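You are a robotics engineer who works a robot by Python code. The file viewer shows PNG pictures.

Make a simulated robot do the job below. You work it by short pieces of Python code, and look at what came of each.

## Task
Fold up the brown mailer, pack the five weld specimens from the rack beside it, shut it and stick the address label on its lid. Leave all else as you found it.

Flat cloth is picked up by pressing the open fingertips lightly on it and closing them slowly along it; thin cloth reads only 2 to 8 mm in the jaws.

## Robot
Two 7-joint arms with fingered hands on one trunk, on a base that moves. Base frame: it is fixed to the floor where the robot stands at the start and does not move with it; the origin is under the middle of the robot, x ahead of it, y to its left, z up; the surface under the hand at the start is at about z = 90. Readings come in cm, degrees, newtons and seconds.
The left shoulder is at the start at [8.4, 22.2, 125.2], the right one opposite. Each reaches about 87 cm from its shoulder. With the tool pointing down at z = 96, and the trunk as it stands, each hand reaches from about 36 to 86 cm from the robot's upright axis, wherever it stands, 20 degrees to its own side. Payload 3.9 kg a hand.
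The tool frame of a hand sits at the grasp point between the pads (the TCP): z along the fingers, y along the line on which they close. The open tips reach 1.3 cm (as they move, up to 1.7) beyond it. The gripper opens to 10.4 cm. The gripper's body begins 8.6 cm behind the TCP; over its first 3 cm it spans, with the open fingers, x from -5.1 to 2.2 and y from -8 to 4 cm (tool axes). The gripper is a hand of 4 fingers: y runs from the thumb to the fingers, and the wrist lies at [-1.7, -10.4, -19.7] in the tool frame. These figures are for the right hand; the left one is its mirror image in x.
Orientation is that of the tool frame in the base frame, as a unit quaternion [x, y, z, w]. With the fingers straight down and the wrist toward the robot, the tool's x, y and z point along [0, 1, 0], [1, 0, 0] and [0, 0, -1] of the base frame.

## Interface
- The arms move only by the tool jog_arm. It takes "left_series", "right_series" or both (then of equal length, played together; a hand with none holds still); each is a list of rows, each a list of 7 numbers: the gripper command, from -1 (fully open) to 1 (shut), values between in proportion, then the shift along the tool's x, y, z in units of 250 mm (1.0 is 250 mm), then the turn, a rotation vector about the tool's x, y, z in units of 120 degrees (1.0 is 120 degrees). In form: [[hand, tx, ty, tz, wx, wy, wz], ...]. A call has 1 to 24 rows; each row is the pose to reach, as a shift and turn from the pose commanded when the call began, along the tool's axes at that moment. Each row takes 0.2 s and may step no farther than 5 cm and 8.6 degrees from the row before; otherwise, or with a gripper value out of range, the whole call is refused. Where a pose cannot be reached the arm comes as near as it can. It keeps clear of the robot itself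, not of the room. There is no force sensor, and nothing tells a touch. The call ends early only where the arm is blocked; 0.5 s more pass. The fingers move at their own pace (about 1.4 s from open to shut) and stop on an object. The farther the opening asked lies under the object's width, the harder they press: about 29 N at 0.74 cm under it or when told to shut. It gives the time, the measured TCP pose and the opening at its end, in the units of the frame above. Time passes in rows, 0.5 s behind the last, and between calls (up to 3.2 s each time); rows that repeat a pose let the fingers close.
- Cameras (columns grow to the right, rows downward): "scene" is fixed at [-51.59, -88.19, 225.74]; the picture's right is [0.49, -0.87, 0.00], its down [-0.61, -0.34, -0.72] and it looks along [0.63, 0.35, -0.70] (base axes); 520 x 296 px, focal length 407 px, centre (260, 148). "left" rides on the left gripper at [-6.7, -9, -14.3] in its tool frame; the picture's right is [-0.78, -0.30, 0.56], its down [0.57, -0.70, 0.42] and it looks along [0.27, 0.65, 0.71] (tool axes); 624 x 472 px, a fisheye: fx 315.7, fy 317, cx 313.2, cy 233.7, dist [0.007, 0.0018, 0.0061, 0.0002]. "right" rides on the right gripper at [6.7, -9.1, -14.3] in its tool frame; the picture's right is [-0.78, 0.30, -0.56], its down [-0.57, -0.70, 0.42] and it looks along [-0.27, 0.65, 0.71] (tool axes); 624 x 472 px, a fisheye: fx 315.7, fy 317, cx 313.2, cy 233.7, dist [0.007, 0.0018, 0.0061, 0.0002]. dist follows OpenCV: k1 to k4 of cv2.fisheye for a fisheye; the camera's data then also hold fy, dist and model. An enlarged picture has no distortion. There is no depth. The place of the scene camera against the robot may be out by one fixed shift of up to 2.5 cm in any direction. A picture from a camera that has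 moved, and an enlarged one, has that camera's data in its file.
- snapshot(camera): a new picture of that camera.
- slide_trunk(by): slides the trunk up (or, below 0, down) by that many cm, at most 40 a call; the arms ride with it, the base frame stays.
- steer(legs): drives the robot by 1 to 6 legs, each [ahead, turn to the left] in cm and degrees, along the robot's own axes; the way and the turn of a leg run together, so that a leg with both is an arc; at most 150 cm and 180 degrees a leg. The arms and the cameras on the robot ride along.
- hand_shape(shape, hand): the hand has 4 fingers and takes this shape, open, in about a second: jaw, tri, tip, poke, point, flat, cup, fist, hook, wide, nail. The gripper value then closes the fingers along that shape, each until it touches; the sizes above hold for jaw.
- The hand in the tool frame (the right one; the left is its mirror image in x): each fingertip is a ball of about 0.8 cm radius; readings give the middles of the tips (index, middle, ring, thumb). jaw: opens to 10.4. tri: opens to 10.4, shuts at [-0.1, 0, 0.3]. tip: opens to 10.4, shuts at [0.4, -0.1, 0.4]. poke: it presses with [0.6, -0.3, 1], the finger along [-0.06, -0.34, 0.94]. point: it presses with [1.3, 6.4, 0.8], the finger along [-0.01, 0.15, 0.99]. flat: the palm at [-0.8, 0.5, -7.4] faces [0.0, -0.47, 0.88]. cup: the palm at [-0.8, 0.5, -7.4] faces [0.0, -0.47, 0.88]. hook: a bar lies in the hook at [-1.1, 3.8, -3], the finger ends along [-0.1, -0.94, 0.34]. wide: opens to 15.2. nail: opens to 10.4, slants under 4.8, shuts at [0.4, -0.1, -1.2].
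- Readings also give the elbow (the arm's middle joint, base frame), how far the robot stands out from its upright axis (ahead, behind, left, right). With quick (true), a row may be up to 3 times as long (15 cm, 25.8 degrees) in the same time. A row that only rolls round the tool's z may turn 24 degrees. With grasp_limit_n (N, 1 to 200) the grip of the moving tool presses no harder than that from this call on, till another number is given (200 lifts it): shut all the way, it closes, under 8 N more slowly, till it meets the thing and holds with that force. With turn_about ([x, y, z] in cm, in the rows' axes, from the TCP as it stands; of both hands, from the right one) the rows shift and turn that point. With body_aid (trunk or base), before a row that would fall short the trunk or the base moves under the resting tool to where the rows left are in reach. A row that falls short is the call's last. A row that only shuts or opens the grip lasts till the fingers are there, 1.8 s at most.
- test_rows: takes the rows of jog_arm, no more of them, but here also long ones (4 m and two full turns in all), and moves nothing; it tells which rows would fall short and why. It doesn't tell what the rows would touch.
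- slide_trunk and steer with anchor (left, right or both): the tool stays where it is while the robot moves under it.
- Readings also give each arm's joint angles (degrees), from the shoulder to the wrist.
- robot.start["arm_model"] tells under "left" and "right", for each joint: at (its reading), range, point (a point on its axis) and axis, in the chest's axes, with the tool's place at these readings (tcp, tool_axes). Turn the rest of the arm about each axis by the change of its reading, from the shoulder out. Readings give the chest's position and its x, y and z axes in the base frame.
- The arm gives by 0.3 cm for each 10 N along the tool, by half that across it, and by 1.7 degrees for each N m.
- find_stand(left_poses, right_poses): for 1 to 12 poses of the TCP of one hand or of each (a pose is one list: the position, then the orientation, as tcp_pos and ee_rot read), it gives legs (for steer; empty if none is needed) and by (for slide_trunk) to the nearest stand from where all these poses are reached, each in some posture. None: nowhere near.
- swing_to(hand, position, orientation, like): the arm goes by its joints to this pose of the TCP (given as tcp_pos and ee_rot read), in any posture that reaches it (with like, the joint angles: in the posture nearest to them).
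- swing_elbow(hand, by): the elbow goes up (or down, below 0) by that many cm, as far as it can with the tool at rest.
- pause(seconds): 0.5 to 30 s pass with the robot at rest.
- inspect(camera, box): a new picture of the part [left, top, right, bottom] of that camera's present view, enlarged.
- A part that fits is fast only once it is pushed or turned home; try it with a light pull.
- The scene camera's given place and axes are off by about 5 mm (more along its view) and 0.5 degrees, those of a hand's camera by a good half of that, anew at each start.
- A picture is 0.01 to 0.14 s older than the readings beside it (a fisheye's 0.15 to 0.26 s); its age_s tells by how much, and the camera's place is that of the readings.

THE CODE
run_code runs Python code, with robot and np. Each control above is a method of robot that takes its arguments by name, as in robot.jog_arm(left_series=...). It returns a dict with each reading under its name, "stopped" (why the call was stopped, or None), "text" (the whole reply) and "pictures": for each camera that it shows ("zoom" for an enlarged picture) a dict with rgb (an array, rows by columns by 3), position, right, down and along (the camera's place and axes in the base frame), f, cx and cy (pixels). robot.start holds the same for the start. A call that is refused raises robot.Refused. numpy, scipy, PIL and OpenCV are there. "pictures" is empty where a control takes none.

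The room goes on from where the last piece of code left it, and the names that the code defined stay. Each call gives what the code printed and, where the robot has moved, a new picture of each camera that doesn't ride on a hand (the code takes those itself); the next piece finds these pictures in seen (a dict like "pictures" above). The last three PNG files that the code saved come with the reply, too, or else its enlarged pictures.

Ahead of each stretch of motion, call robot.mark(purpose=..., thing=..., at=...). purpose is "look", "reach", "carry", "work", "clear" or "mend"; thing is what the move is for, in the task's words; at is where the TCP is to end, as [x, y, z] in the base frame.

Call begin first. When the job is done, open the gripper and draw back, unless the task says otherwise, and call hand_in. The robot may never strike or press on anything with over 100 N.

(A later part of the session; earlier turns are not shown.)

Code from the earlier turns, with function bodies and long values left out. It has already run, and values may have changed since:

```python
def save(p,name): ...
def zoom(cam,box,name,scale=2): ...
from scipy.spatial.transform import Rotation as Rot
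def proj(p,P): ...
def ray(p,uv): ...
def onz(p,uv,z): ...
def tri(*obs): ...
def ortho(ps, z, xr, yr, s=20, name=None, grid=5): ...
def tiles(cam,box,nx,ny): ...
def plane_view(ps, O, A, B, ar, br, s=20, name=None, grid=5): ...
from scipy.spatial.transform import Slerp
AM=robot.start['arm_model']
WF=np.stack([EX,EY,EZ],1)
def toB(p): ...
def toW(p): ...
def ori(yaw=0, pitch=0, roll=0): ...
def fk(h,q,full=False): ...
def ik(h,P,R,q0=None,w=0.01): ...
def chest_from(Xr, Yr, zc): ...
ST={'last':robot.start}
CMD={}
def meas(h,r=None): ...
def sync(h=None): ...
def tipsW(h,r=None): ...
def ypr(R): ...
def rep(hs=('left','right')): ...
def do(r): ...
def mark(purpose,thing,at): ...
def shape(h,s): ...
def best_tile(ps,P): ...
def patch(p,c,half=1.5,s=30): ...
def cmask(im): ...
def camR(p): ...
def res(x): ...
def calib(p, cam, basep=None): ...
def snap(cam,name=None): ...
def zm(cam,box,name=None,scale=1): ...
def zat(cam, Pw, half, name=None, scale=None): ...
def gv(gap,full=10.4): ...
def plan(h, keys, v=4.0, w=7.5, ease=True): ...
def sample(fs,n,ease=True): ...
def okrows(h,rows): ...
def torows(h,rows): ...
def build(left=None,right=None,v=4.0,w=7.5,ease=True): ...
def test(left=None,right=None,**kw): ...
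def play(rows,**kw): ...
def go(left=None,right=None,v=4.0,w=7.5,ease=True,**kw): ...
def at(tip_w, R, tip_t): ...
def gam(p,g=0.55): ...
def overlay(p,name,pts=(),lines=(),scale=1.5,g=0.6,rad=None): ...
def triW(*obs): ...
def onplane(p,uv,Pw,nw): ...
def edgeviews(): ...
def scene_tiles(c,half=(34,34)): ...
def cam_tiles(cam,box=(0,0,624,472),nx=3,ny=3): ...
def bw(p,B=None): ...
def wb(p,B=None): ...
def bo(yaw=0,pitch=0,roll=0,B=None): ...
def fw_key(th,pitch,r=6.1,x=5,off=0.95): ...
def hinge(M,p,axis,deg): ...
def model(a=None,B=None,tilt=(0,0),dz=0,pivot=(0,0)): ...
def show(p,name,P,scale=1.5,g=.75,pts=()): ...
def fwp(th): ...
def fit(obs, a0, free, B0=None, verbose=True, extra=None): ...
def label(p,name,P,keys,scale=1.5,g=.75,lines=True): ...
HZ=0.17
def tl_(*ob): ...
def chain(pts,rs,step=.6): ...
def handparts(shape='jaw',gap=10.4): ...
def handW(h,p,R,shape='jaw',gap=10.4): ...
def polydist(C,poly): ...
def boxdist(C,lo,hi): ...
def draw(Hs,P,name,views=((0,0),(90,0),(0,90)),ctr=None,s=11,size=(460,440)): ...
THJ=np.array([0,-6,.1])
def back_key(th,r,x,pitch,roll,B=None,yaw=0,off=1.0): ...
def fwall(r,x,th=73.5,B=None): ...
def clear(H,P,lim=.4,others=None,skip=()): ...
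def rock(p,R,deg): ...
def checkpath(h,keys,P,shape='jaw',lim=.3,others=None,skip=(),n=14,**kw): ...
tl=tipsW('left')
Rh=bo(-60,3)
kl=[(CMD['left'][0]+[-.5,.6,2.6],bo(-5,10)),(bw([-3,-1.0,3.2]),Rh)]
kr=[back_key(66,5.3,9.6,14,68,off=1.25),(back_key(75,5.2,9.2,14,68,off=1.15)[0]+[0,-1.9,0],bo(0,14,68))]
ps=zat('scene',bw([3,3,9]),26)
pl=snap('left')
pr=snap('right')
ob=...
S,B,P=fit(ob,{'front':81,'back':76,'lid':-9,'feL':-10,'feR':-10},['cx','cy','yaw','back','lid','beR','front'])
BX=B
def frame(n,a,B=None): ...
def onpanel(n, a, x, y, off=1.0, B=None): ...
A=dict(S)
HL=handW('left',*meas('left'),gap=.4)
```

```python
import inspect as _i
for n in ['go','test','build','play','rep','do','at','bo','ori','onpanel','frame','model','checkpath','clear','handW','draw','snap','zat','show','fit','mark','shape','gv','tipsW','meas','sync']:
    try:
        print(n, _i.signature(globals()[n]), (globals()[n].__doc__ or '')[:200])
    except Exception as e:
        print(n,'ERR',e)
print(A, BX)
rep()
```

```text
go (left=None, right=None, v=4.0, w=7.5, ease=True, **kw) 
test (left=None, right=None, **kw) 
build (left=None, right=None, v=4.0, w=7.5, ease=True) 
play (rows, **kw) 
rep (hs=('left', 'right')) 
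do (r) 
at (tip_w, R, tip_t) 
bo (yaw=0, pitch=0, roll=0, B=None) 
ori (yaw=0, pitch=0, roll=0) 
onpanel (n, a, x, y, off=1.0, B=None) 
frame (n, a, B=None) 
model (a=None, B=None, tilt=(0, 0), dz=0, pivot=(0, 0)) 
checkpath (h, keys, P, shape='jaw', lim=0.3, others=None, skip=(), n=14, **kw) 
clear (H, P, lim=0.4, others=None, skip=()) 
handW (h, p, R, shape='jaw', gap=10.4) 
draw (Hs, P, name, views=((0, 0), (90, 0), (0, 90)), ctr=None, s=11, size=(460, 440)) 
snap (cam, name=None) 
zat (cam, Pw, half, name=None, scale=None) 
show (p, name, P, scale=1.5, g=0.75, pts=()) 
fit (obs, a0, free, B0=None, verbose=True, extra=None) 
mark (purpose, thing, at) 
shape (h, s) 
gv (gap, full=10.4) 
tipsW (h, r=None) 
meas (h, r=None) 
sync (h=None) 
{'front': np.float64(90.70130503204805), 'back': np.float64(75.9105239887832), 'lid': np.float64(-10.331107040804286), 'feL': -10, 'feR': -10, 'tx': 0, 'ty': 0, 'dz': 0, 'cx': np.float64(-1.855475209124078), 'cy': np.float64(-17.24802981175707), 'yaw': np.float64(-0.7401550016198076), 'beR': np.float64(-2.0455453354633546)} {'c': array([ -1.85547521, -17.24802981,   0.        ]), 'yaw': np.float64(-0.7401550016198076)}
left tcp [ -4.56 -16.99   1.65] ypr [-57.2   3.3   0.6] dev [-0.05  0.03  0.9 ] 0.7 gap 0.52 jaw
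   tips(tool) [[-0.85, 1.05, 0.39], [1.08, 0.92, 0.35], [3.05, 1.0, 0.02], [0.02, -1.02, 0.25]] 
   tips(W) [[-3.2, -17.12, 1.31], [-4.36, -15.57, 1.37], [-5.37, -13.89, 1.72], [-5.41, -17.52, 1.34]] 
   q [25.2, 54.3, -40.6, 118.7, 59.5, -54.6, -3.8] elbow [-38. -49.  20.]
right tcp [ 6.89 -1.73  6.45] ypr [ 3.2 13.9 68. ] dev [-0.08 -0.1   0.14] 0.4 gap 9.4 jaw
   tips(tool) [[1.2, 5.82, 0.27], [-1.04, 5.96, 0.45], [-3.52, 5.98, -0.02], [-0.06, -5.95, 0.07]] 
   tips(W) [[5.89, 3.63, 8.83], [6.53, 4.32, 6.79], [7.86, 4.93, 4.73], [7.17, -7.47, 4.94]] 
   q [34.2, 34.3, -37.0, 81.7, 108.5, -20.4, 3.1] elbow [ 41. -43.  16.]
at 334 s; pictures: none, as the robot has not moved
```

```python
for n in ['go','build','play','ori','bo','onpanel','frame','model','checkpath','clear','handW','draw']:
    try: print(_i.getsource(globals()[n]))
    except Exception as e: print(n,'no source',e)
A['front']=81
ps=snap('scene','s0'); pl=snap('left','l0'); pr=snap('right','r0')
```

```text
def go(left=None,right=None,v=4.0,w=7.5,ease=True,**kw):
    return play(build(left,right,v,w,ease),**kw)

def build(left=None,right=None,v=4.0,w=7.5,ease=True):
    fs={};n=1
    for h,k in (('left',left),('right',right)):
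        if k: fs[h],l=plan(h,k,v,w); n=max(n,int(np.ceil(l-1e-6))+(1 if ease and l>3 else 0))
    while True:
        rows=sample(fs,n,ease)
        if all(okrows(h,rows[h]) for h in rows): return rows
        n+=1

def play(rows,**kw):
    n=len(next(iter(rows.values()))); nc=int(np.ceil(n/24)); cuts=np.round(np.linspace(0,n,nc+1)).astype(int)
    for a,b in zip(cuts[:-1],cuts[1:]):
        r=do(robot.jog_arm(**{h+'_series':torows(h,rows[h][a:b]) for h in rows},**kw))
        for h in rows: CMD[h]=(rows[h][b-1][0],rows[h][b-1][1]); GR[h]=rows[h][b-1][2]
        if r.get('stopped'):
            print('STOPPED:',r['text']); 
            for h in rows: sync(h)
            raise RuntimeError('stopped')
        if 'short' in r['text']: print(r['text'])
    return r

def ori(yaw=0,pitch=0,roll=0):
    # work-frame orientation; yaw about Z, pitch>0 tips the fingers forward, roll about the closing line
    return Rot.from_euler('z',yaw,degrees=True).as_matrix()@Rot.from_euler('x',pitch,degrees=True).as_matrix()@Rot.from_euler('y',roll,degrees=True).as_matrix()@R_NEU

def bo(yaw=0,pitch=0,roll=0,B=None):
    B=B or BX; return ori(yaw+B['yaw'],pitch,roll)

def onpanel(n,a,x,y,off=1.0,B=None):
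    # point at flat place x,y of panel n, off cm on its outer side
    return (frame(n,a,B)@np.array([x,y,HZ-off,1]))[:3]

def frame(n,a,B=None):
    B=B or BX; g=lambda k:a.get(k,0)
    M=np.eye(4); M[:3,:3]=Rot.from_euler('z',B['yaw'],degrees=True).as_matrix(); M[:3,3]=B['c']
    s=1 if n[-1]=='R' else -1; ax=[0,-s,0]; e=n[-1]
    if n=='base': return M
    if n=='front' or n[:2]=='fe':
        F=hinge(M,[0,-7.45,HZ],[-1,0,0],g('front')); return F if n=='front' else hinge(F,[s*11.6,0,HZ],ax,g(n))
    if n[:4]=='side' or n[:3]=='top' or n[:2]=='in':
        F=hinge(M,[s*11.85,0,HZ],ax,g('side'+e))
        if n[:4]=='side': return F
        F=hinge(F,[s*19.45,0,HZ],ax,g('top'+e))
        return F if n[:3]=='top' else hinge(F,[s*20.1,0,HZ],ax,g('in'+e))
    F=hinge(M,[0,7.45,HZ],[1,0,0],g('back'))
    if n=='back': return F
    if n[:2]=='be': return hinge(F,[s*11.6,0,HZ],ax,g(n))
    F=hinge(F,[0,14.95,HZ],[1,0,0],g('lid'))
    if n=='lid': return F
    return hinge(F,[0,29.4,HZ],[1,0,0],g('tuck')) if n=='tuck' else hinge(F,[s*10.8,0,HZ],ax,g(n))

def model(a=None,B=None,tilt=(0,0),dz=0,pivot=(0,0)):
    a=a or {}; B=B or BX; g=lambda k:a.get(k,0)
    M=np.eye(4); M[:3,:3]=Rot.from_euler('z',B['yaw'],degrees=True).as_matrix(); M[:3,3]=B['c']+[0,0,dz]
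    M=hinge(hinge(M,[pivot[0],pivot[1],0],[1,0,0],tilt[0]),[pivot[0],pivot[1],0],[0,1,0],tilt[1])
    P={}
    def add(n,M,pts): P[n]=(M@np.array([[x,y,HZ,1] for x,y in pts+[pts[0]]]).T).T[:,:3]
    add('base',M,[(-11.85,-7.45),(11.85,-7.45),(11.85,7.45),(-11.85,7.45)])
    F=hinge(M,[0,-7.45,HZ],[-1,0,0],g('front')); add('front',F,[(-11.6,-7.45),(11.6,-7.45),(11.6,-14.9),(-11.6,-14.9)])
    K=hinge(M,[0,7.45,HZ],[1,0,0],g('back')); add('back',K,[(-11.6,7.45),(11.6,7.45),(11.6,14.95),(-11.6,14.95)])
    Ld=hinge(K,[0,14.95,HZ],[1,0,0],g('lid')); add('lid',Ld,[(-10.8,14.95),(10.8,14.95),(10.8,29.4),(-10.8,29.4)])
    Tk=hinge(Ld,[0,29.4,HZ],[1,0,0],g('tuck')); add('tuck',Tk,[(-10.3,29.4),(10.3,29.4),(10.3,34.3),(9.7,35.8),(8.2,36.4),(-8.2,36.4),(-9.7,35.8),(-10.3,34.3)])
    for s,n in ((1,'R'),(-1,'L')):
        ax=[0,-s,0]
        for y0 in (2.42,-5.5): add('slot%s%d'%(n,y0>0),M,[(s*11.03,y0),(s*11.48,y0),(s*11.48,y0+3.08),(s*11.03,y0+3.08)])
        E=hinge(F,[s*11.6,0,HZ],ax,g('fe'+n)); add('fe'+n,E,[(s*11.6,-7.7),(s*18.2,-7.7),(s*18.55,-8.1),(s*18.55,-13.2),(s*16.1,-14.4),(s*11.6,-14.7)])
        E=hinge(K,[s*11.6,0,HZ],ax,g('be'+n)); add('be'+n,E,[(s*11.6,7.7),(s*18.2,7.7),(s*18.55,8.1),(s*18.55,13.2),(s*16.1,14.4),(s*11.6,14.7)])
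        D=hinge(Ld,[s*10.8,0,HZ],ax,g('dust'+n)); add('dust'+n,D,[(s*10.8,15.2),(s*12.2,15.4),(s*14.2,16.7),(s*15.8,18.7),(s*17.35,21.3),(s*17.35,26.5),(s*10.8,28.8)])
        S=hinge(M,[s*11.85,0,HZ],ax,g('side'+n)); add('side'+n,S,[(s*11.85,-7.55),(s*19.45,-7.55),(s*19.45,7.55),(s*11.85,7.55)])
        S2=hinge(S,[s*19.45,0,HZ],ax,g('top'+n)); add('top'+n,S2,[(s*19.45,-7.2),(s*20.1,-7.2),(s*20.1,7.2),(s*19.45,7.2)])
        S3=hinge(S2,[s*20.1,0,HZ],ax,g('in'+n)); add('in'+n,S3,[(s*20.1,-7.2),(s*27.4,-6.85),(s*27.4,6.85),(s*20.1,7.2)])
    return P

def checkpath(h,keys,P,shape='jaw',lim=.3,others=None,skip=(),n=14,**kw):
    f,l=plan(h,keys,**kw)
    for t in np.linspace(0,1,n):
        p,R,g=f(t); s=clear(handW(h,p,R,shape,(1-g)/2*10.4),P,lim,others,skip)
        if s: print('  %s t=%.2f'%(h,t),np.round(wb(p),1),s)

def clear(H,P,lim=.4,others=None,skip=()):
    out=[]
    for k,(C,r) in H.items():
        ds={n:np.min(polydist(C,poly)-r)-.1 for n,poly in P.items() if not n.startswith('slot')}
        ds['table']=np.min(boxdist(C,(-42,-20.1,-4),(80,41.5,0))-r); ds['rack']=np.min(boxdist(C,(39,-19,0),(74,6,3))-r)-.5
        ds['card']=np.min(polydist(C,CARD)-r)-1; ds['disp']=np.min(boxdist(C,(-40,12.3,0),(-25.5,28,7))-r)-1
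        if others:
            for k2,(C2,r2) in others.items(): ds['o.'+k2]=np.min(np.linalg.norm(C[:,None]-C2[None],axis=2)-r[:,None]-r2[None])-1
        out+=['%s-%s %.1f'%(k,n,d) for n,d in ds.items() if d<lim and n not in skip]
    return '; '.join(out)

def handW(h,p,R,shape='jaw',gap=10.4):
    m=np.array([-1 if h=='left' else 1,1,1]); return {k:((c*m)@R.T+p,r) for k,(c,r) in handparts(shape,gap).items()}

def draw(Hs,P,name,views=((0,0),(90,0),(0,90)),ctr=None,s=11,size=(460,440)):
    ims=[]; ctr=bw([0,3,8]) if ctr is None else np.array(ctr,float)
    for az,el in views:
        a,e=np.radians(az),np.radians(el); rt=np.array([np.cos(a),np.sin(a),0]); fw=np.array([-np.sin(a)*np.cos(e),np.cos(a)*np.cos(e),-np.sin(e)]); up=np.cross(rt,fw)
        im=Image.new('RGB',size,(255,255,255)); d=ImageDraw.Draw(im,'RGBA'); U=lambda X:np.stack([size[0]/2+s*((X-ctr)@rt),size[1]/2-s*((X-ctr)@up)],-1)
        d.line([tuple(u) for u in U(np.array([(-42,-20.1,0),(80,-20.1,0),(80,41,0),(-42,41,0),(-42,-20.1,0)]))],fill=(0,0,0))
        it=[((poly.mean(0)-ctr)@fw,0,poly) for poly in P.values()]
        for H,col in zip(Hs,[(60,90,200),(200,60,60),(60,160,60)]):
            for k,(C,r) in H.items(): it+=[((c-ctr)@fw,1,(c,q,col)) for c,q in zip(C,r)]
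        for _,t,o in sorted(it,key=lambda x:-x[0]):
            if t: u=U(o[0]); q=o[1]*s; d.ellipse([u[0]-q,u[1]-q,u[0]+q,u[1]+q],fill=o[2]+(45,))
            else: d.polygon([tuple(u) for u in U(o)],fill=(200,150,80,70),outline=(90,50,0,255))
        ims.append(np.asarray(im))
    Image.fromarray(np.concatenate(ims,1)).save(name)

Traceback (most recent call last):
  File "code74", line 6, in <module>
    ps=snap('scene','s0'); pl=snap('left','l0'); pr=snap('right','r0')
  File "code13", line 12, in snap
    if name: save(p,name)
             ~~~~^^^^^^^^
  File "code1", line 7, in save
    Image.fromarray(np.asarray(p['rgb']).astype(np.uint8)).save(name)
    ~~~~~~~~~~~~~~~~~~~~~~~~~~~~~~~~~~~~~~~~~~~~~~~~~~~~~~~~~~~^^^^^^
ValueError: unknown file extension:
at 334 s; pictures: none, as the robot has not moved
```

```python
P=model(A)
pz=zat('scene',bw([0,5,4]),75,'s0.png'); pl=snap('left'); pr=snap('right')
show(pl,'l0.png',P); show(pr,'r0.png',P)
```

```text
at 334 s; pictures: s0.png, l0.png, r0.png
```

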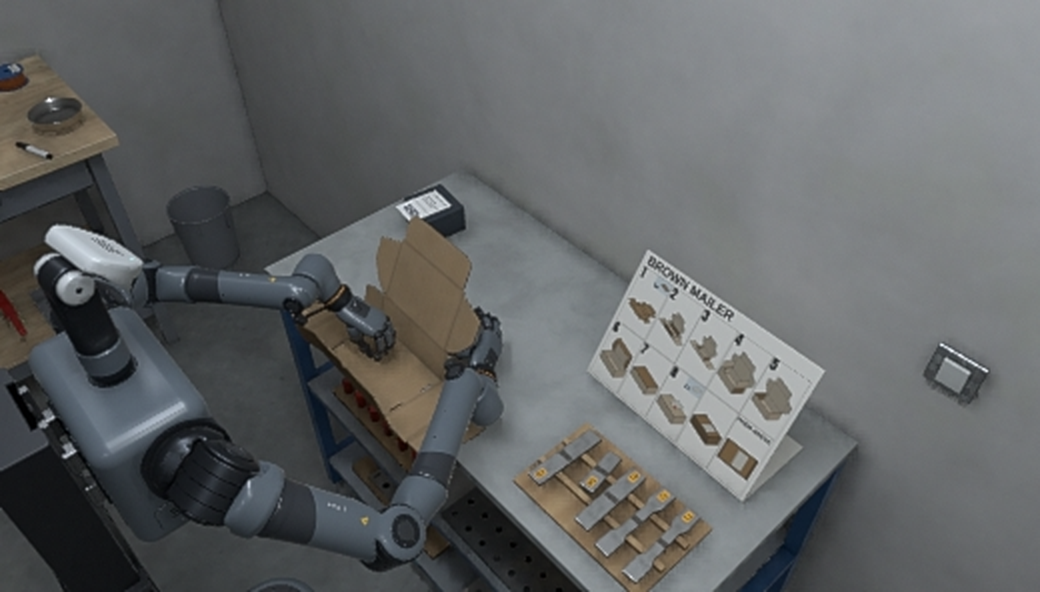

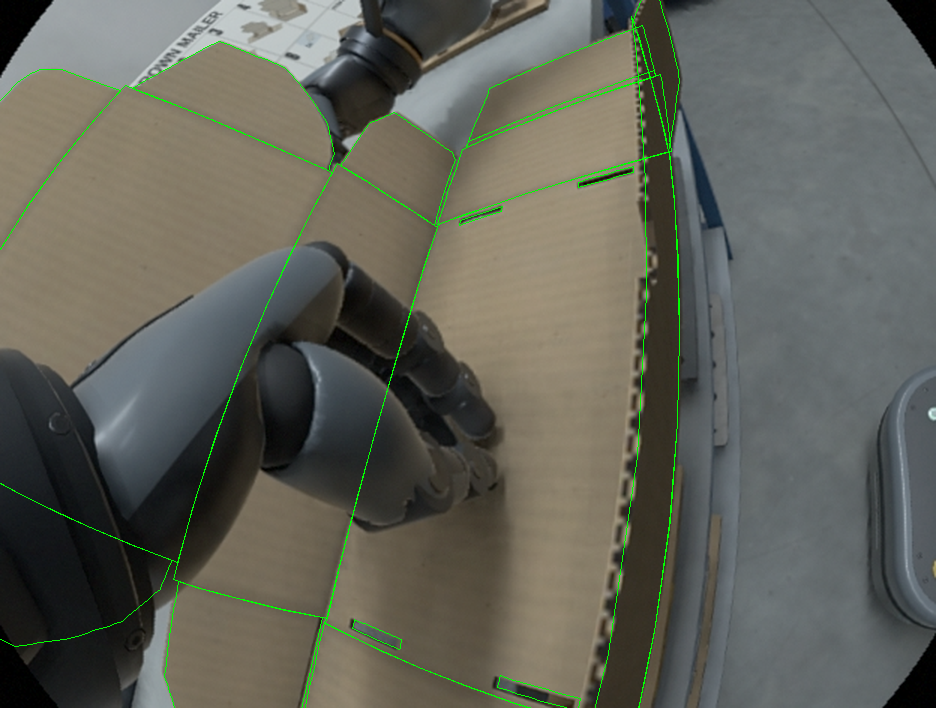

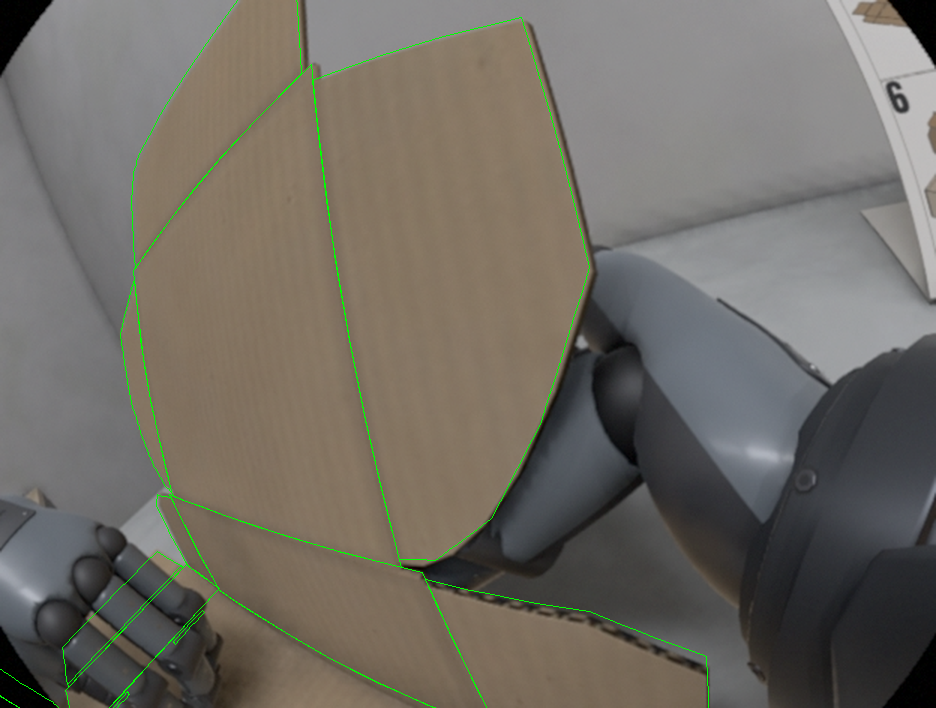

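```python
HL=handW('left',*meas('left')[:2],'jaw',0.5)
for (yaw,pit,rol,rad,hh) in [(0,14,68,17,10.85),(0,14,68,16,10.85),(0,14,72,16,10.6),(0,14,75,16,11.0),(0,5,72,16,11.0),(10,14,72,16,11.0),(-10,14,72,16,11.0),(0,22,72,16,10.6)]:
    print('---',yaw,pit,rol,rad,hh)
    R=bo(yaw,pit,rol)
    for ph,bk in [(0,76),(45,82),(90,80),(120,76),(138,74)]:
        a=dict(A,beR=ph,back=bk); t=onpanel('beR',a,rad,hh,1.0); p=at(t,R,THJ)
        print(ph,np.round(wb(t),1),clear(handW('right',p,R),model(a),0.5,HL))
```

```text
--- 0 14 68 17 10.85
0 [17.   9.2  3.2] thumb-beR -0.2
45 [16.1  4.8  4. ] thumb-beR 0.1
90 [12.6  2.7  4.5] thumb-beR 0.1
120 [9.8 3.2 4.7] index-dustR -0.8; thumb-beR 0.1; palm-dustR 0.4
138 [8.3 4.2 4.6] index-dustR -0.7; thumb-beR 0.1; palm-dustR -1.1
--- 0 14 68 16 10.85
0 [16.   9.2  3.2] thumb-beR -0.4
45 [15.4  5.5  3.9] thumb-beR 0.1
90 [12.6  3.7  4.3] thumb-beR 0.1
120 [10.3  4.1  4.5] index-dustR 0.1; thumb-beR 0.1
138 [9.  4.8 4.5] index-dustR -0.0; thumb-beR 0.1; palm-dustR -0.3
--- 0 14 72 16 10.6
0 [16.   9.2  3. ] thumb-beR -0.3; wrist-rack 0.0
45 [15.4  5.5  3.6] thumb-beR 0.1
90 [12.6  3.7  4. ] thumb-beR 0.1
120 [10.3  4.   4.3] thumb-beR 0.1
138 [9.  4.8 4.2] index-dustR 0.4; thumb-beR 0.1; palm-dustR 0.4
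--- 0 14 75 16 11.0
0 [16.   9.3  3.4] thumb-beR -0.2; wrist-rack -0.6
45 [15.4  5.6  4. ] thumb-beR 0.1; wrist-rack 0.3
90 [12.6  3.7  4.4] thumb-beR 0.1
120 [10.3  4.1  4.7] thumb-beR 0.1
138 [9.  4.9 4.6] thumb-beR 0.1
--- 0 5 72 16 11.0
0 [16.   9.3  3.4] ring-table 0.3; thumb-beR -0.1
45 [15.4  5.6  4. ] thumb-beR 0.1
90 [12.6  3.7  4.4] thumb-beR 0.1
120 [10.3  4.1  4.7] thumb-beR 0.1
138 [9.  4.9 4.6] thumb-beR 0.1
--- 10 14 72 16 11.0
0 [16.   9.3  3.4] thumb-beR 0.1; wrist-rack -0.3
45 [15.4  5.6  4. ] thumb-beR 0.1
90 [12.6  3.7  4.4] thumb-beR 0.1
120 [10.3  4.1  4.7] thumb-beR 0.1
138 [9.  4.9 4.6] thumb-beR 0.1; palm-dustR 0.0
--- -10 14 72 16 11.0
0 [16.   9.3  3.4] thumb-beR -0.7
45 [15.4  5.6  4. ] thumb-beR 0.1
90 [12.6  3.7  4.4] thumb-beR 0.1
120 [10.3  4.1  4.7] thumb-beR 0.1
138 [9.  4.9 4.6] index-dustR 0.1; thumb-beR 0.1
--- 0 22 72 16 10.6
0 [16.   9.2  3. ] thumb-beR -0.4; wrist-rack -0.5
45 [15.4  5.5  3.6] thumb-beR 0.1; wrist-rack 0.4
90 [12.6  3.7  4. ] thumb-beR 0.1
120 [10.3  4.   4.3] index-dustR -0.5; thumb-beR 0.1
138 [9.  4.8 4.2] index-dustR -0.9; thumb-beR 0.1; palm-dustR -0.2
at 334 s; pictures: none, as the robot has not moved
```

```python
def earkey(n,ph,wall,R,rad=16.2,hh=10.9,tip=THJ,off=1.0):
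    s=1 if n[-1]=='R' else -1; w='back' if n[0]=='b' else 'front'
    a=dict(A); a[n]=ph; a[w]=wall
    return (at(onpanel(n,a,s*rad,hh*(1 if w=='back' else -1),off),R,tip),R)
R68=bo(0,14,68); R72=bo(0,14,72); R75=bo(0,14,75)
k=[(at(bw([12.5,10.3,4.3]),R68,THJ),R68),(at(bw([16.2,10.0,3.6]),R68,THJ),R68)]
k+=[earkey('beR',ph,w,R)+(None,2.0) for ph,w,R in [(15,79,R68),(35,81,R68),(55,81,R68),(75,80,R72),(95,79,R72),(115,77,R75),(133,75,R75)]]
checkpath('right',k,model(A),others=HL,skip=('beR',))
print(test(None,k))
mark('work','back right ear of the mailer',k[-1][0])
go(None,k)
rep()
P=model(dict(A,beR=133,back=75)); pl=snap('left'); pr=snap('right'); show(pl,'l0.png',P); show(pr,'r0.png',P)
```

```text
right t=0.00 [ 8.6 15.7  6.3] thumb-back 0.0; thumb-dustR 0.3; thenar-dustR -0.1
9 rows: every row is in reach
right fingertips at the last pose, as now bent (base frame): [[47.2, -17.1, 98.5], [47.7, -17.8, 96.4], [47.9, -19.0, 94.2], [36.5, -13.9, 94.6]]
None
left tcp [ -4.47 -17.03   1.72] ypr [-57.2   3.2   0.5] dev [ 0.03 -0.01  0.97] 0.6 gap 0.44 jaw
   tips(tool) [[-0.85, 1.05, 0.39], [1.08, 0.92, 0.35], [3.05, 1.0, 0.02], [0.07, -0.94, 0.32]] 
   tips(W) [[-3.11, -17.16, 1.38], [-4.27, -15.61, 1.43], [-5.29, -13.92, 1.78], [-5.29, -17.46, 1.35]] 
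   q [25.3, 54.3, -40.6, 118.6, 59.6, -54.7, -3.8] elbow [-38. -49.  20.]
right tcp [ 7.47 -7.19  6.26] ypr [-0.5 13.8 75. ] dev [-0.09 -0.07  0.23] 0.3 gap 10.13 jaw
   tips(tool) [[1.2, 5.82, 0.27], [-1.04, 5.96, 0.45], [-3.52, 5.98, -0.02], [0.13, -6.09, 0.04]] 
   tips(W) [[6.95, -1.79, 8.71], [7.36, -1.13, 6.6], [8.47, -0.58, 4.39], [7.35, -13.13, 4.92]] 
   q [22.0, 36.4, -33.1, 94.3, 110.5, -15.9, 1.8] elbow [ 43. -49.  14.]
at 338 s; pictures: scene, l0.png, r0.png
```

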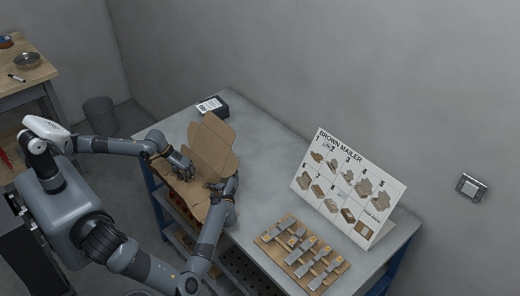

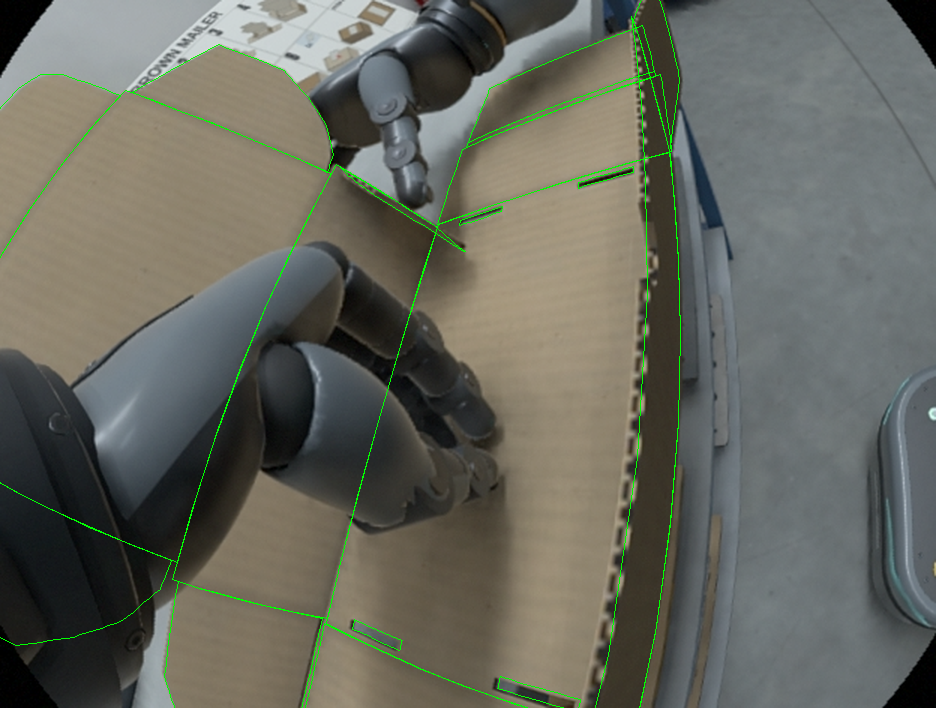

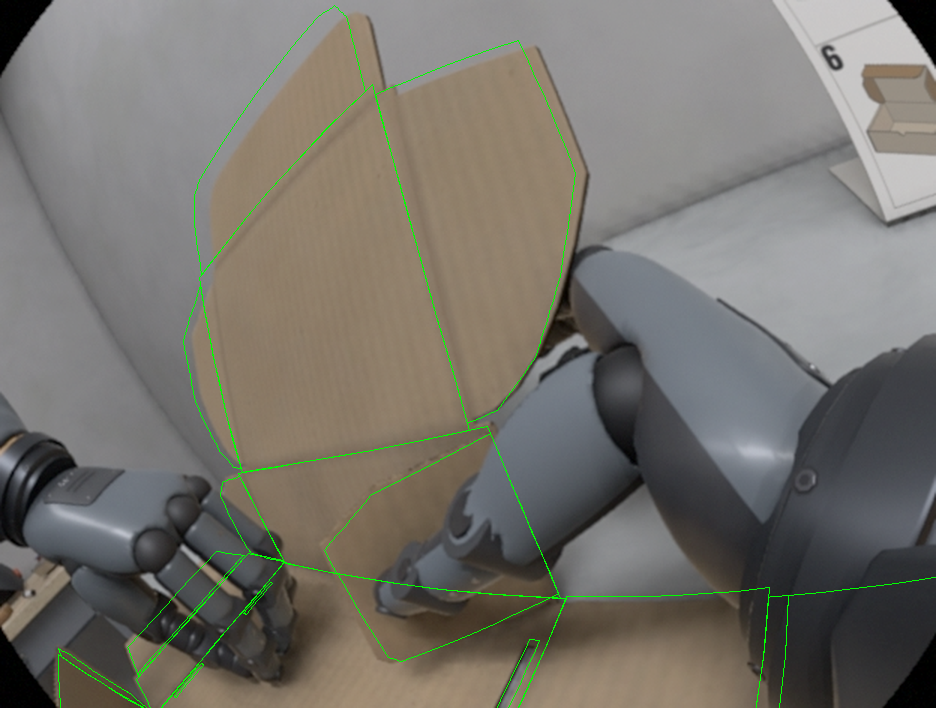

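```python
z1=zat('left',bw([9.5,5,4]),9,'z1.png'); z2=zat('right',bw([9,5,4]),9,'z2.png')
show(z1,'z1o.png',P)
print(z1['rgb'].shape,z2['rgb'].shape)
```

```text
(624, 624, 3) (624, 624, 3)
at 342 s; pictures: z1.png, z2.png, z1o.png
```

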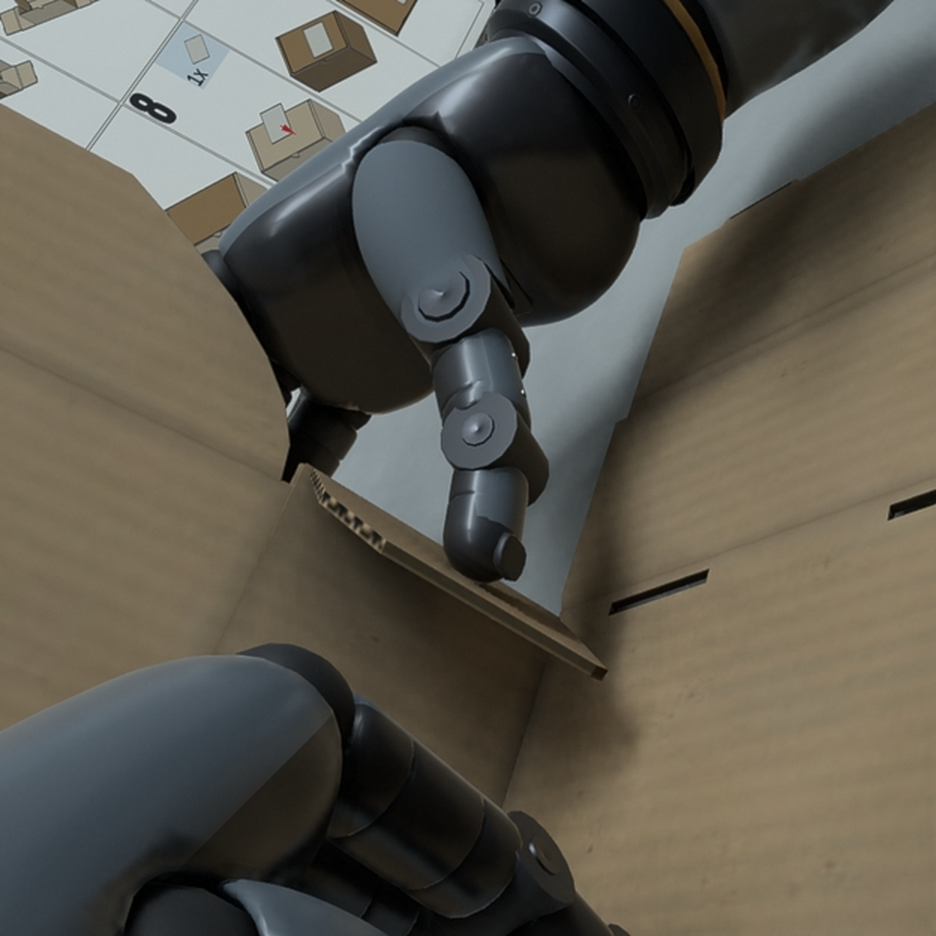

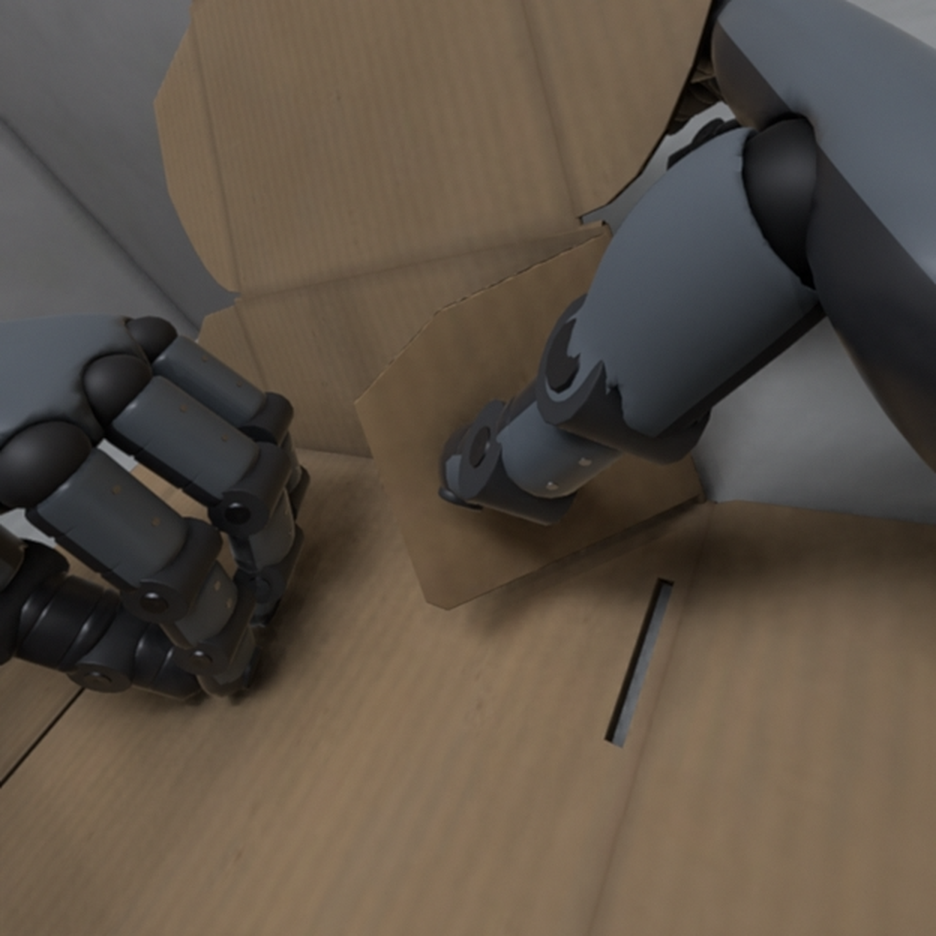

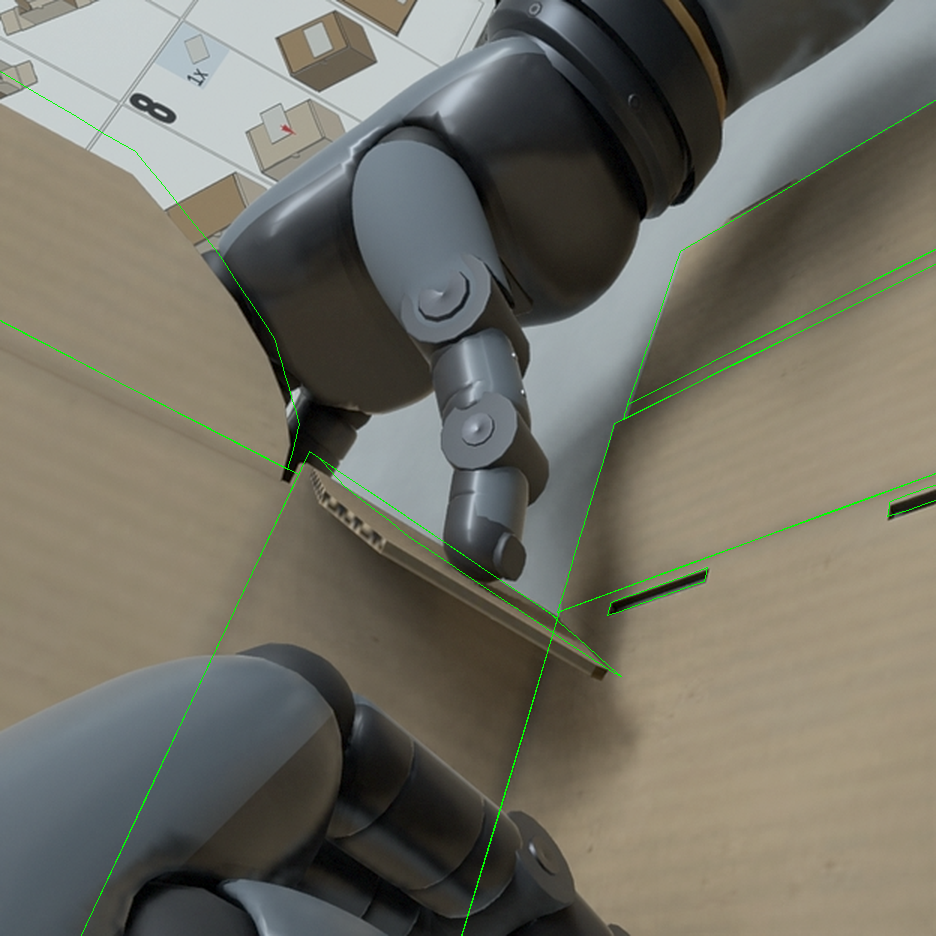

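```python
print(AM['right']['range'])
IDX=np.array([1.2,5.9,.3]); MID=np.array([-1.1,6,.4]); RNG=np.array([-3.5,6,0.])
qR=np.array([22.0,36.4,-33.1,94.3,110.5,-15.9,1.8])
A['beR']=70
for (yaw,pit,rol,hh) in [(0,14,68,13.3),(10,15,50,13.2),(20,20,35,12.8),(30,20,20,12.6),(0,10,30,12.6),(0,0,0,12.5),(45,20,10,12.5)]:
    R=bo(yaw,pit,rol); print('---',yaw,pit,rol)
    for ph,w in [(-10,81),(45,85),(90,84),(136,80)]:
        p,_=earkey('feR',ph,w,R,16.2,hh,IDX); q,e,m=ik('right',p,R,qR)
        print(ph,np.round(wb(p+R@IDX),1),np.round(q),round(e,2),round(m),clear(handW('right',p,R),model(dict(A,feR=ph,front=w)),0.4,HL))
```

```text
[[-66.0, 170.0], [-23.0, 147.0], [-147.0, 147.0], [2.0, 144.0], [-164.0, 164.0], [-115.0, 115.0], [-172.0, 172.0]]
--- 0 14 68
-10 [ 16.  -10.1   5.7] [ -66.   86.   75.  127.  164. -115.  -29.] 12.22 0 index-feR 0.1; middle-feR -0.9; ring-feR -0.7
45 [15.6 -5.4  6.2] [  29.    6.   47.  136.  164. -115.   72.] 8.98 0 index-feR 0.1; middle-feR 0.3
90 [12.6 -3.5  6.5] [  38.   -8.   49.  143.  164. -115.   86.] 8.72 0 index-feR 0.1
136 [ 9.  -4.6  6.6] [  73.  -19.   72.  144.  164. -115.  116.] 10.79 0 index-feR 0.1
--- 10 15 50
-10 [ 16.  -10.1   5.6] [ -66.   89.   84.  127.  164. -115.  -40.] 10.34 0 index-feR -0.0; middle-feR -0.9; ring-feR -0.2
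45 [15.6 -5.4  6.1] [  26.   28.   39.  134.  164. -115.   41.] 9.01 0 index-feR 0.1
90 [12.6 -3.5  6.4] [  39.    6.   42.  141.  164. -115.   65.] 8.69 0 index-feR 0.1
136 [ 9.  -4.6  6.5] [  70.  -16.   59.  144.  164. -115.   99.] 10.45 0 index-feR 0.1
--- 20 20 35
-10 [ 16.  -10.    5.2] [ -66.   90.   87.  127.  164. -115.  -55.] 9.5 0 index-feR -0.1; middle-feR -0.7
45 [15.6 -5.4  5.7] [  25.   36.   37.  134.  164. -115.   20.] 8.32 0 index-feR 0.1
90 [12.6 -3.4  6. ] [  38.   15.   39.  140.  164. -115.   44.] 8.14 0 index-feR 0.1
136 [ 9.  -4.5  6.1] [  63.  -10.   51.  144.  164. -115.   76.] 10.06 0 index-feR 0.1
--- 30 20 20
-10 [ 16. -10.   5.] [ -66.   89.   92.  127.  164. -115.  -67.] 8.65 0 index-feR -0.0; middle-feR -0.4
45 [15.6 -5.4  5.5] [  27.   43.   37.  134.  164. -115.    3.] 7.68 0 index-feR 0.1; middle-feR 0.3
90 [12.6 -3.4  5.8] [  40.   22.   38.  140.  164. -115.   27.] 7.66 0 index-feR 0.1
136 [ 9.  -4.5  5.9] [  63.   -4.   48.  144.  164. -115.   60.] 9.65 0 index-feR 0.1
--- 0 10 30
-10 [ 16. -10.   5.] [ -47.   75.   86.  127.  164. -115.  -29.] 6.7 0 index-feR 0.1; middle-feR -0.9
45 [15.6 -5.4  5.5] [   9.   56.   56.  134.  164. -115.   13.] 6.61 0 index-feR 0.1
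90 [12.6 -3.4  5.8] [  30.   40.   52.  140.  164. -115.   37.] 7.96 0 index-feR 0.1
136 [ 9.  -4.5  5.9] [  62.   16.   55.  143.  164. -115.   75.] 10.99 0 index-feR 0.1
--- 0 0 0
-10 [ 16.  -10.    4.9] [ -43.   71.  105.  130.  164. -115.  -35.] 2.7 0 index-feR 0.0; middle-feR -0.8
45 [15.6 -5.4  5.4] [  -4.   72.   83.  135.  164. -115.  -10.] 3.84 0 index-feR 0.1
90 [12.6 -3.4  5.7] [  18.   68.   72.  138.  164. -115.    6.] 6.44 0 index-feR 0.1
136 [ 9.  -4.5  5.8] [ -10.   72.   93.  137.  164. -115.   -8.] 9.69 0 index-feR -0.0
--- 45 20 10
-10 [ 16.  -10.    4.9] [ -66.   94.   95.  128.  164. -115.  -80.] 8.73 0 index-feR -0.1; middle-feR 0.0
45 [15.6 -5.4  5.4] [  32.   42.   32.  134.  164. -115.   -8.] 7.9 0 index-feR 0.1; middle-feR -0.3
90 [12.6 -3.4  5.7] [  45.   19.   34.  139.  164. -115.   18.] 7.51 0 index-feR 0.1
136 [ 9.  -4.5  5.8] [  65.   -7.   43.  144.  164. -115.   50.] 9.1 0 index-feR 0.1
at 342 s; pictures: none, as the robot has not moved
```

```python
print({k:v for k,v in ST['last'].items() if 'chest' in k or 'joint' in k})
```

```text
{'left_joint angles': [25.3, 54.3, -40.6, 118.6, 59.6, -54.7, -3.8], 'right_joint angles': [22.0, 36.4, -33.1, 94.3, 110.5, -15.9, 1.8], "right joints allow a turn about the tool's z of": [0.0, -70.0], 'chest position': [-16.49, 5.59, 124.65], 'chest axes': [[0.9458, -0.3247, 0.0022], [0.3247, 0.9458, 0.0003], [-0.0021, 0.0005, 1.0]]}
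at 342 s; pictures: none, as the robot has not moved
```

```python
def ikW(h,p,R,q0=None,dz=0):
    r=ST['last']; c=np.array(r['chest position'])+[0,0,dz]; Ax=np.array(r['chest axes']).T
    if q0 is None: q0=r[h+'_joint angles']
    return ik(h,Ax.T@(toB(p)-c),Ax.T@WF@R,np.array(q0,float))
print(ikW('right',*meas('right')))
for (yaw,pit,rol,hh) in [(0,14,68,13.3),(10,15,50,13.2),(20,20,35,12.8),(30,20,20,12.6),(0,10,30,12.6),(0,0,0,12.5),(45,20,10,12.5)]:
    R=bo(yaw,pit,rol); print('---',yaw,pit,rol)
    for ph,w in [(-10,81),(90,84),(136,80)]:
        p,_=earkey('feR',ph,w,R,16.2,hh,IDX); q,e,m=ikW('right',p,R)
        print(ph,np.round(q),round(e,2),round(m))
print('side flap')
for yaw,pit in [(70,40),(60,45),(80,45),(90,40)]:
    R=bo(yaw,pit,0); p=at(bw([26.2,-5,-2.3]),R,RNG); q,e,m=ikW('right',p,R); print(yaw,pit,np.round(q),round(e,2),round(m),clear(handW('right',p,R),model(dict(A,feR=70)),0.6,HL))
for yaw,pit,t in [(90,30,(13,0,13)),(90,10,(6,0,8.5)),(90,0,(10,0,2))]:
    R=bo(yaw,pit,0); p=at(bw(t),R,MID); q,e,m=ikW('right',p,R); print(yaw,pit,np.round(q),round(e,2),round(m))
```

```text
(array([ 14.29555807,  20.95020081, -18.98164967,  94.76681359,
        88.24678846, -29.59808048,   8.29372056]), np.float64(0.0002805373836035112), np.float64(43.95020080770006))
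--- 0 14 68
-10 [-31.  53. -17. 136. 114. -12. -17.] 0.01 8
90 [  5.  69. -47. 132. 112.  11.   1.] 0.01 12
136 [ 21.  70. -64. 133. 121.  22.  -5.] 0.01 11
--- 10 15 50
-10 [ -2.  87. -39. 142. 137.   9. -27.] 0.01 2
90 [ -2.  65. -46. 124. -16.  -3. 109.] 0.0 20
136 [  2.  61. -51. 125. -20.  -9. 110.] 0.0 19
--- 20 20 35
-10 [-20.  71. -33. 128. -41.   3. 116.] 0.0 16
90 [  7.  72. -52. 124. -23.  -5. 108.] 0.0 20
136 [ 13.  69. -60. 126. -25. -12. 109.] 0.0 18
--- 30 20 20
-10 [ -6.  85. -44. 131. -45.  -5. 118.] 0.0 13
90 [ 28.  81. -70. 127. -27. -11. 110.] 0.0 17
136 [ 36.  77. -80. 129. -25. -19. 109.] 0.0 15
--- 0 10 30
-10 [  48.   87. -108.  144.  -39.  -46.  144.] 0.04 0
90 [  6.  61. -54. 139.  -8. -48.  95.] 0.01 5
136 [-17.  20. -41. 137.  -8. -59.  51.] 0.01 7
--- 0 0 0
-10 [-25.  -2. -47. 141. -36. -88.  21.] 0.01 3
90 [ -4.  -0. -42. 130. -26. -96.  30.] 0.0 14
136 [ -3.  -2. -48. 127. -29. -97.  35.] 0.0 17
--- 45 20 10
-10 [  3.  87. -47. 128. -49.   4. 115.] 0.0 16
90 [ 40.  83. -79. 123. -30.  -2. 105.] 0.0 21
136 [ 50.  79. -90. 126. -27. -10. 104.] 0.0 18
side flap
70 40 [-15.  30.   6. 104. 107. -72. -84.] 0.0 40 middle-inR -0.2; ring-inR -0.3
60 45 [-21.  20.   9. 108. 104. -68. -86.] 0.0 36 middle-inR -0.0; ring-inR -0.2
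80 45 [ -6.  34.   2.  91. 117. -82. -93.] 0.0 33 middle-inR -0.2; ring-inR -0.0
90 40 [  3.  43.  -7.  86. 120. -86. -94.] 0.0 29 middle-inR -0.4; ring-inR -0.2; wrist-table 0.3; wrist-rack 0.4
90 30 [ 21.  45. -14. 107. 108. -73. -57.] 0.0 37
90 10 [ 41.  52. -42. 112.  94. -62. -38.] 0.0 32
90 0 [ 45.  56. -53. 110.  91. -60. -38.] 0.0 34
at 342 s; pictures: none, as the robot has not moved
```

```python
def touchkey(h,n,a,x,y,R,tip,gap=10.4,parts=('index','middle','ring'),sgn=1,bias=0.,shape='jaw'):
    # hand place at which the named fingers just touch panel n from its outer (sgn=1) side, the given tip over flat place x,y
    poly=model(a)[n]; nrm=-frame(n,a)[:3,2]*sgn; p0=at(onpanel(n,a,x,y,0),R,tip)
    for off in np.arange(7,0,-0.04):
        H=handW(h,p0+off*nrm,R,shape,gap)
        if min(np.min(polydist(H[k][0],poly)-H[k][1]) for k in parts)-.1<=0.05: break
    return p0+(off-bias)*nrm
RF=bo(70,10,0)
fk_=[]
for ph,w,rad in [(-10,81,16.0),(15,84,16.0),(40,86,16.2),(65,86,16.4),(90,85,17.0),(112,83,17.8),(134,80,18.0)]:
    a=dict(A,feR=ph,front=w); p=touchkey('right','feR',a,rad,-12.3,RF,MID); fk_.append((p,RF))
    q,e,m=ikW('right',p,RF)
    print(ph,[np.round(wb(p+RF@t),1) for t in (IDX,RNG,THJ)],np.round(q),round(m),clear(handW('right',p,RF),model(a),0.8,HL))
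```

```text
-10 [array([ 14.6, -14.7,   4.4]), array([ 16.2, -10.2,   4.7]), array([ 26.1, -17.6,   2.5])] [-17.  15.  -8. 144.  51. -91. -41.] 0 ring-feR 0.0
15 [array([ 15.9, -11.9,   4.9]), array([17.5, -7.4,  5.2]), array([ 27.4, -14.8,   3. ])] [-10.  40.  -9. 141.  66. -74. -31.] 3 ring-feR 0.0
40 [array([15.8, -8.6,  5.2]), array([17.3, -4.2,  5.5]), array([ 27.2, -11.5,   3.3])] [ -3.  46. -13. 135.  70. -69. -29.] 9 middle-feR 0.7; ring-feR 0.0
65 [array([14.2, -6.2,  5.4]), array([15.8, -1.8,  5.7]), array([25.7, -9.1,  3.5])] [  4.  47. -17. 132.  70. -67. -26.] 12 middle-feR 0.0; ring-feR 0.4
90 [array([12.5, -4.7,  5.6]), array([14.1, -0.3,  5.9]), array([24. , -7.6,  3.7])] [  9.  47. -22. 129.  69. -65. -24.] 15 index-feR 0.0; middle-feR 0.3
112 [array([10.8, -3.7,  5.9]), array([12.4,  0.8,  6.2]), array([22.2, -6.6,  4. ])] [ 13.  47. -25. 127.  68. -64. -21.] 17 index-feR 0.0
134 [array([ 8.6, -4. ,  6.2]), array([10.1,  0.5,  6.5]), array([20. , -6.9,  4.3])] [ 15.  44. -28. 128.  64. -65. -18.] 16 index-feR 0.0
at 342 s; pictures: none, as the robot has not moved
```

```python
def slerp(Ra,Rb,t): return Slerp([0,1],Rot.from_matrix(np.array([Ra,Rb])))(t).as_matrix()
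RF=bo(86,10,0)
fk_=[]
for ph,w,rad in [(-10,81,15.9),(15,84,16.0),(40,86,16.0),(65,86,16.2),(90,85,17.2),(112,83,18.2),(135,80,18.2)]:
    a=dict(A,feR=ph,front=w); p=touchkey('right','feR',a,rad,-12.2,RF,MID); fk_.append((p,RF,None,2.0))
    q,e,m=ikW('right',p,RF)
    print(ph,[np.round(wb(p+RF@t),1) for t in (IDX,RNG,THJ)],np.round(q),round(m),clear(handW('right',p,RF),model(a),0.8,HL))
rel=[earkey('beR',ph,w,R)+(None,0.9) for ph,w,R in [(115,76,R75),(95,76,R72),(75,76,R72)]]
tr=[]
for t,tip in [(0.03,(17.5,16.3,6.3)),(0.2,(21.5,13,7.5)),(0.5,(21.5,4,10)),(0.8,(20.5,-6.5,10.8)),(1,(17.2,-12.8,7.6)),(1,(15.9,-13.3,5.2))]:
    R=slerp(R72,RF,t); tr.append((at(bw(tip),R,MID),R))
print([np.round(wb(k[0]+k[1]@MID),1) for k in rel])
checkpath('right',rel+tr,model(dict(A,beR=72)),others=HL,lim=0.6,n=40)
for k in tr: print(np.round(ikW('right',*k[:2])[0]))
test(None,rel+tr+fk_[1:])
```

```text
-10 [array([ 15.1, -15. ,   4.2]), array([ 15.4, -10.3,   4.5]), array([ 26.9, -14.6,   2.4])] [ -3.  55. -15. 137.  84. -68. -42.] 7 ring-feR 0.0
15 [array([ 16.7, -12.3,   4.8]), array([17. , -7.7,  5.1]), array([ 28.5, -12. ,   2.9])] [  3.  61. -16. 132.  92. -65. -45.] 12 ring-feR 0.0
40 [array([16.6, -9.3,  5. ]), array([16.9, -4.6,  5.4]), array([28.4, -8.9,  3.2])] [ 11.  62. -21. 127.  94. -64. -46.] 17 ring-feR 0.0
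65 [array([15.1, -6.7,  5.2]), array([15.3, -2. ,  5.5]), array([26.9, -6.3,  3.4])] [ 18.  60. -26. 122.  94. -63. -44.] 22 middle-feR 0.4; ring-feR 0.0
90 [array([12.9, -4.6,  5.5]), array([13.2,  0.1,  5.8]), array([24.7, -4.2,  3.6])] [ 25.  58. -32. 118.  93. -62. -42.] 26 index-feR 0.4; middle-feR 0.0
112 [array([10.8, -3.6,  5.8]), array([11.1,  1.1,  6.1]), array([22.6, -3.2,  3.9])] [ 29.  56. -35. 117.  92. -61. -40.] 27 index-feR 0.0; middle-feR 0.7
135 [array([ 8.7, -4.2,  6.1]), array([9. , 0.5, 6.4]), array([20.5, -3.8,  4.2])] [ 31.  55. -38. 118.  89. -60. -36.] 26 index-feR 0.0
[array([10.6, 15.7,  6.4]), array([12.2, 15.7,  6.4]), array([13.8, 16.1,  6.3])]
  right t=0.00 [ 9.3 10.3  6. ] thumb-beR -1.1; thenar-beR -0.0
  right t=0.03 [ 9.7 10.   6.1] thumb-beR -0.9; thenar-beR 0.3
  right t=0.05 [10.1  9.8  6.1] thumb-beR -1.0; thenar-beR 0.6
  right t=0.08 [10.5  9.7  6.1] thumb-beR -1.0
  right t=0.10 [10.9  9.6  6.1] thumb-beR -0.8
  right t=0.13 [11.4  9.6  6.1] thumb-beR -0.9
  right t=0.15 [11.8  9.6  6.1] thumb-beR -0.9
  right t=0.18 [12.3  9.6  6.1] thumb-beR -0.7
  right t=0.21 [12.6  9.6  6.1] thumb-beR -0.9
  right t=0.23 [13.   9.8  6.1] thumb-beR -0.7
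  right t=0.26 [13.4 10.   6. ] thumb-beR -0.6
  right t=0.28 [14.2 10.1  6. ] thumb-beR 0.2
  right t=0.33 [18.2 10.2  5.8] wrist-rack 0.2
  right t=0.36 [19.7  9.8  5.9] wrist-rack 0.4
[ 11.  21.  -5.  94.  90. -45.   1.]
[ 11.  24.   2.  94.  95. -61. -13.]
[  7.  40.  -1. 107. 103. -68. -26.]
[ -1.  60.  -2. 126. 107. -67. -39.]
[ -3.  65.  -9. 139.  95. -65. -42.]
[ -4.  57. -12. 139.  87. -68. -42.]
29 rows: every row is in reach
right fingertips at the last pose, as now bent (base frame): [[28.4, -10.6, 96.1], [30.6, -11.4, 96.1], [32.8, -12.4, 96.4], [25.0, -21.4, 94.3]]
at 344 s; pictures: scene
```

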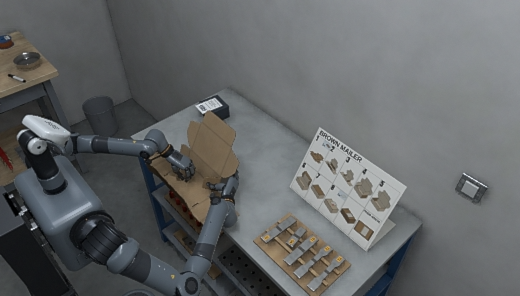

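```python
tr=[]
for t,tip in [(0.1,(17.5,16.3,6.6)),(0.27,(21.5,13,7.9)),(0.55,(21.5,4,10.2)),(0.82,(20.5,-6.5,10.8)),(1,(17.2,-12.8,7.6)),(1,(15.9,-13.3,5.2))]:
    R=slerp(R72,RF,t); tr.append((at(bw(tip),R,MID),R))
checkpath('right',rel+tr,model(dict(A,beR=72)),others=HL,lim=0.6,n=40,skip=('beR',))
mark('work','back right ear of the mailer',CMD['right'][0])
do(robot.pause(seconds=18))
mark('reach','front right ear of the mailer',tr[-1][0])
go(None,rel+tr)
rep(['right'])
P=model(dict(A,beR=72)); pl=snap('left'); pr=snap('right'); show(pl,'l0.png',P); show(pr,'r0.png',P)
```

```text
right tcp [ 19.71 -32.52   4.65] ypr [85.4 10.1  0.2] dev [-0.03 -0.18  0.1 ] 0.3 gap 9.36 jaw
   tips(tool) [[1.16, 5.88, 0.17], [-1.04, 5.96, 0.45], [-3.52, 5.98, -0.02], [-0.01, -6.02, 0.17]] 
   tips(W) [[13.82, -33.21, 5.52], [13.87, -31.01, 5.25], [14.13, -28.54, 5.71], [25.59, -32.98, 3.42]] 
   q [0.2, 70.5, -17.7, 138.8, 94.5, -56.0, -43.0] elbow [ 55. -59.  24.]
at 368 s; pictures: scene, l0.png, r0.png
```

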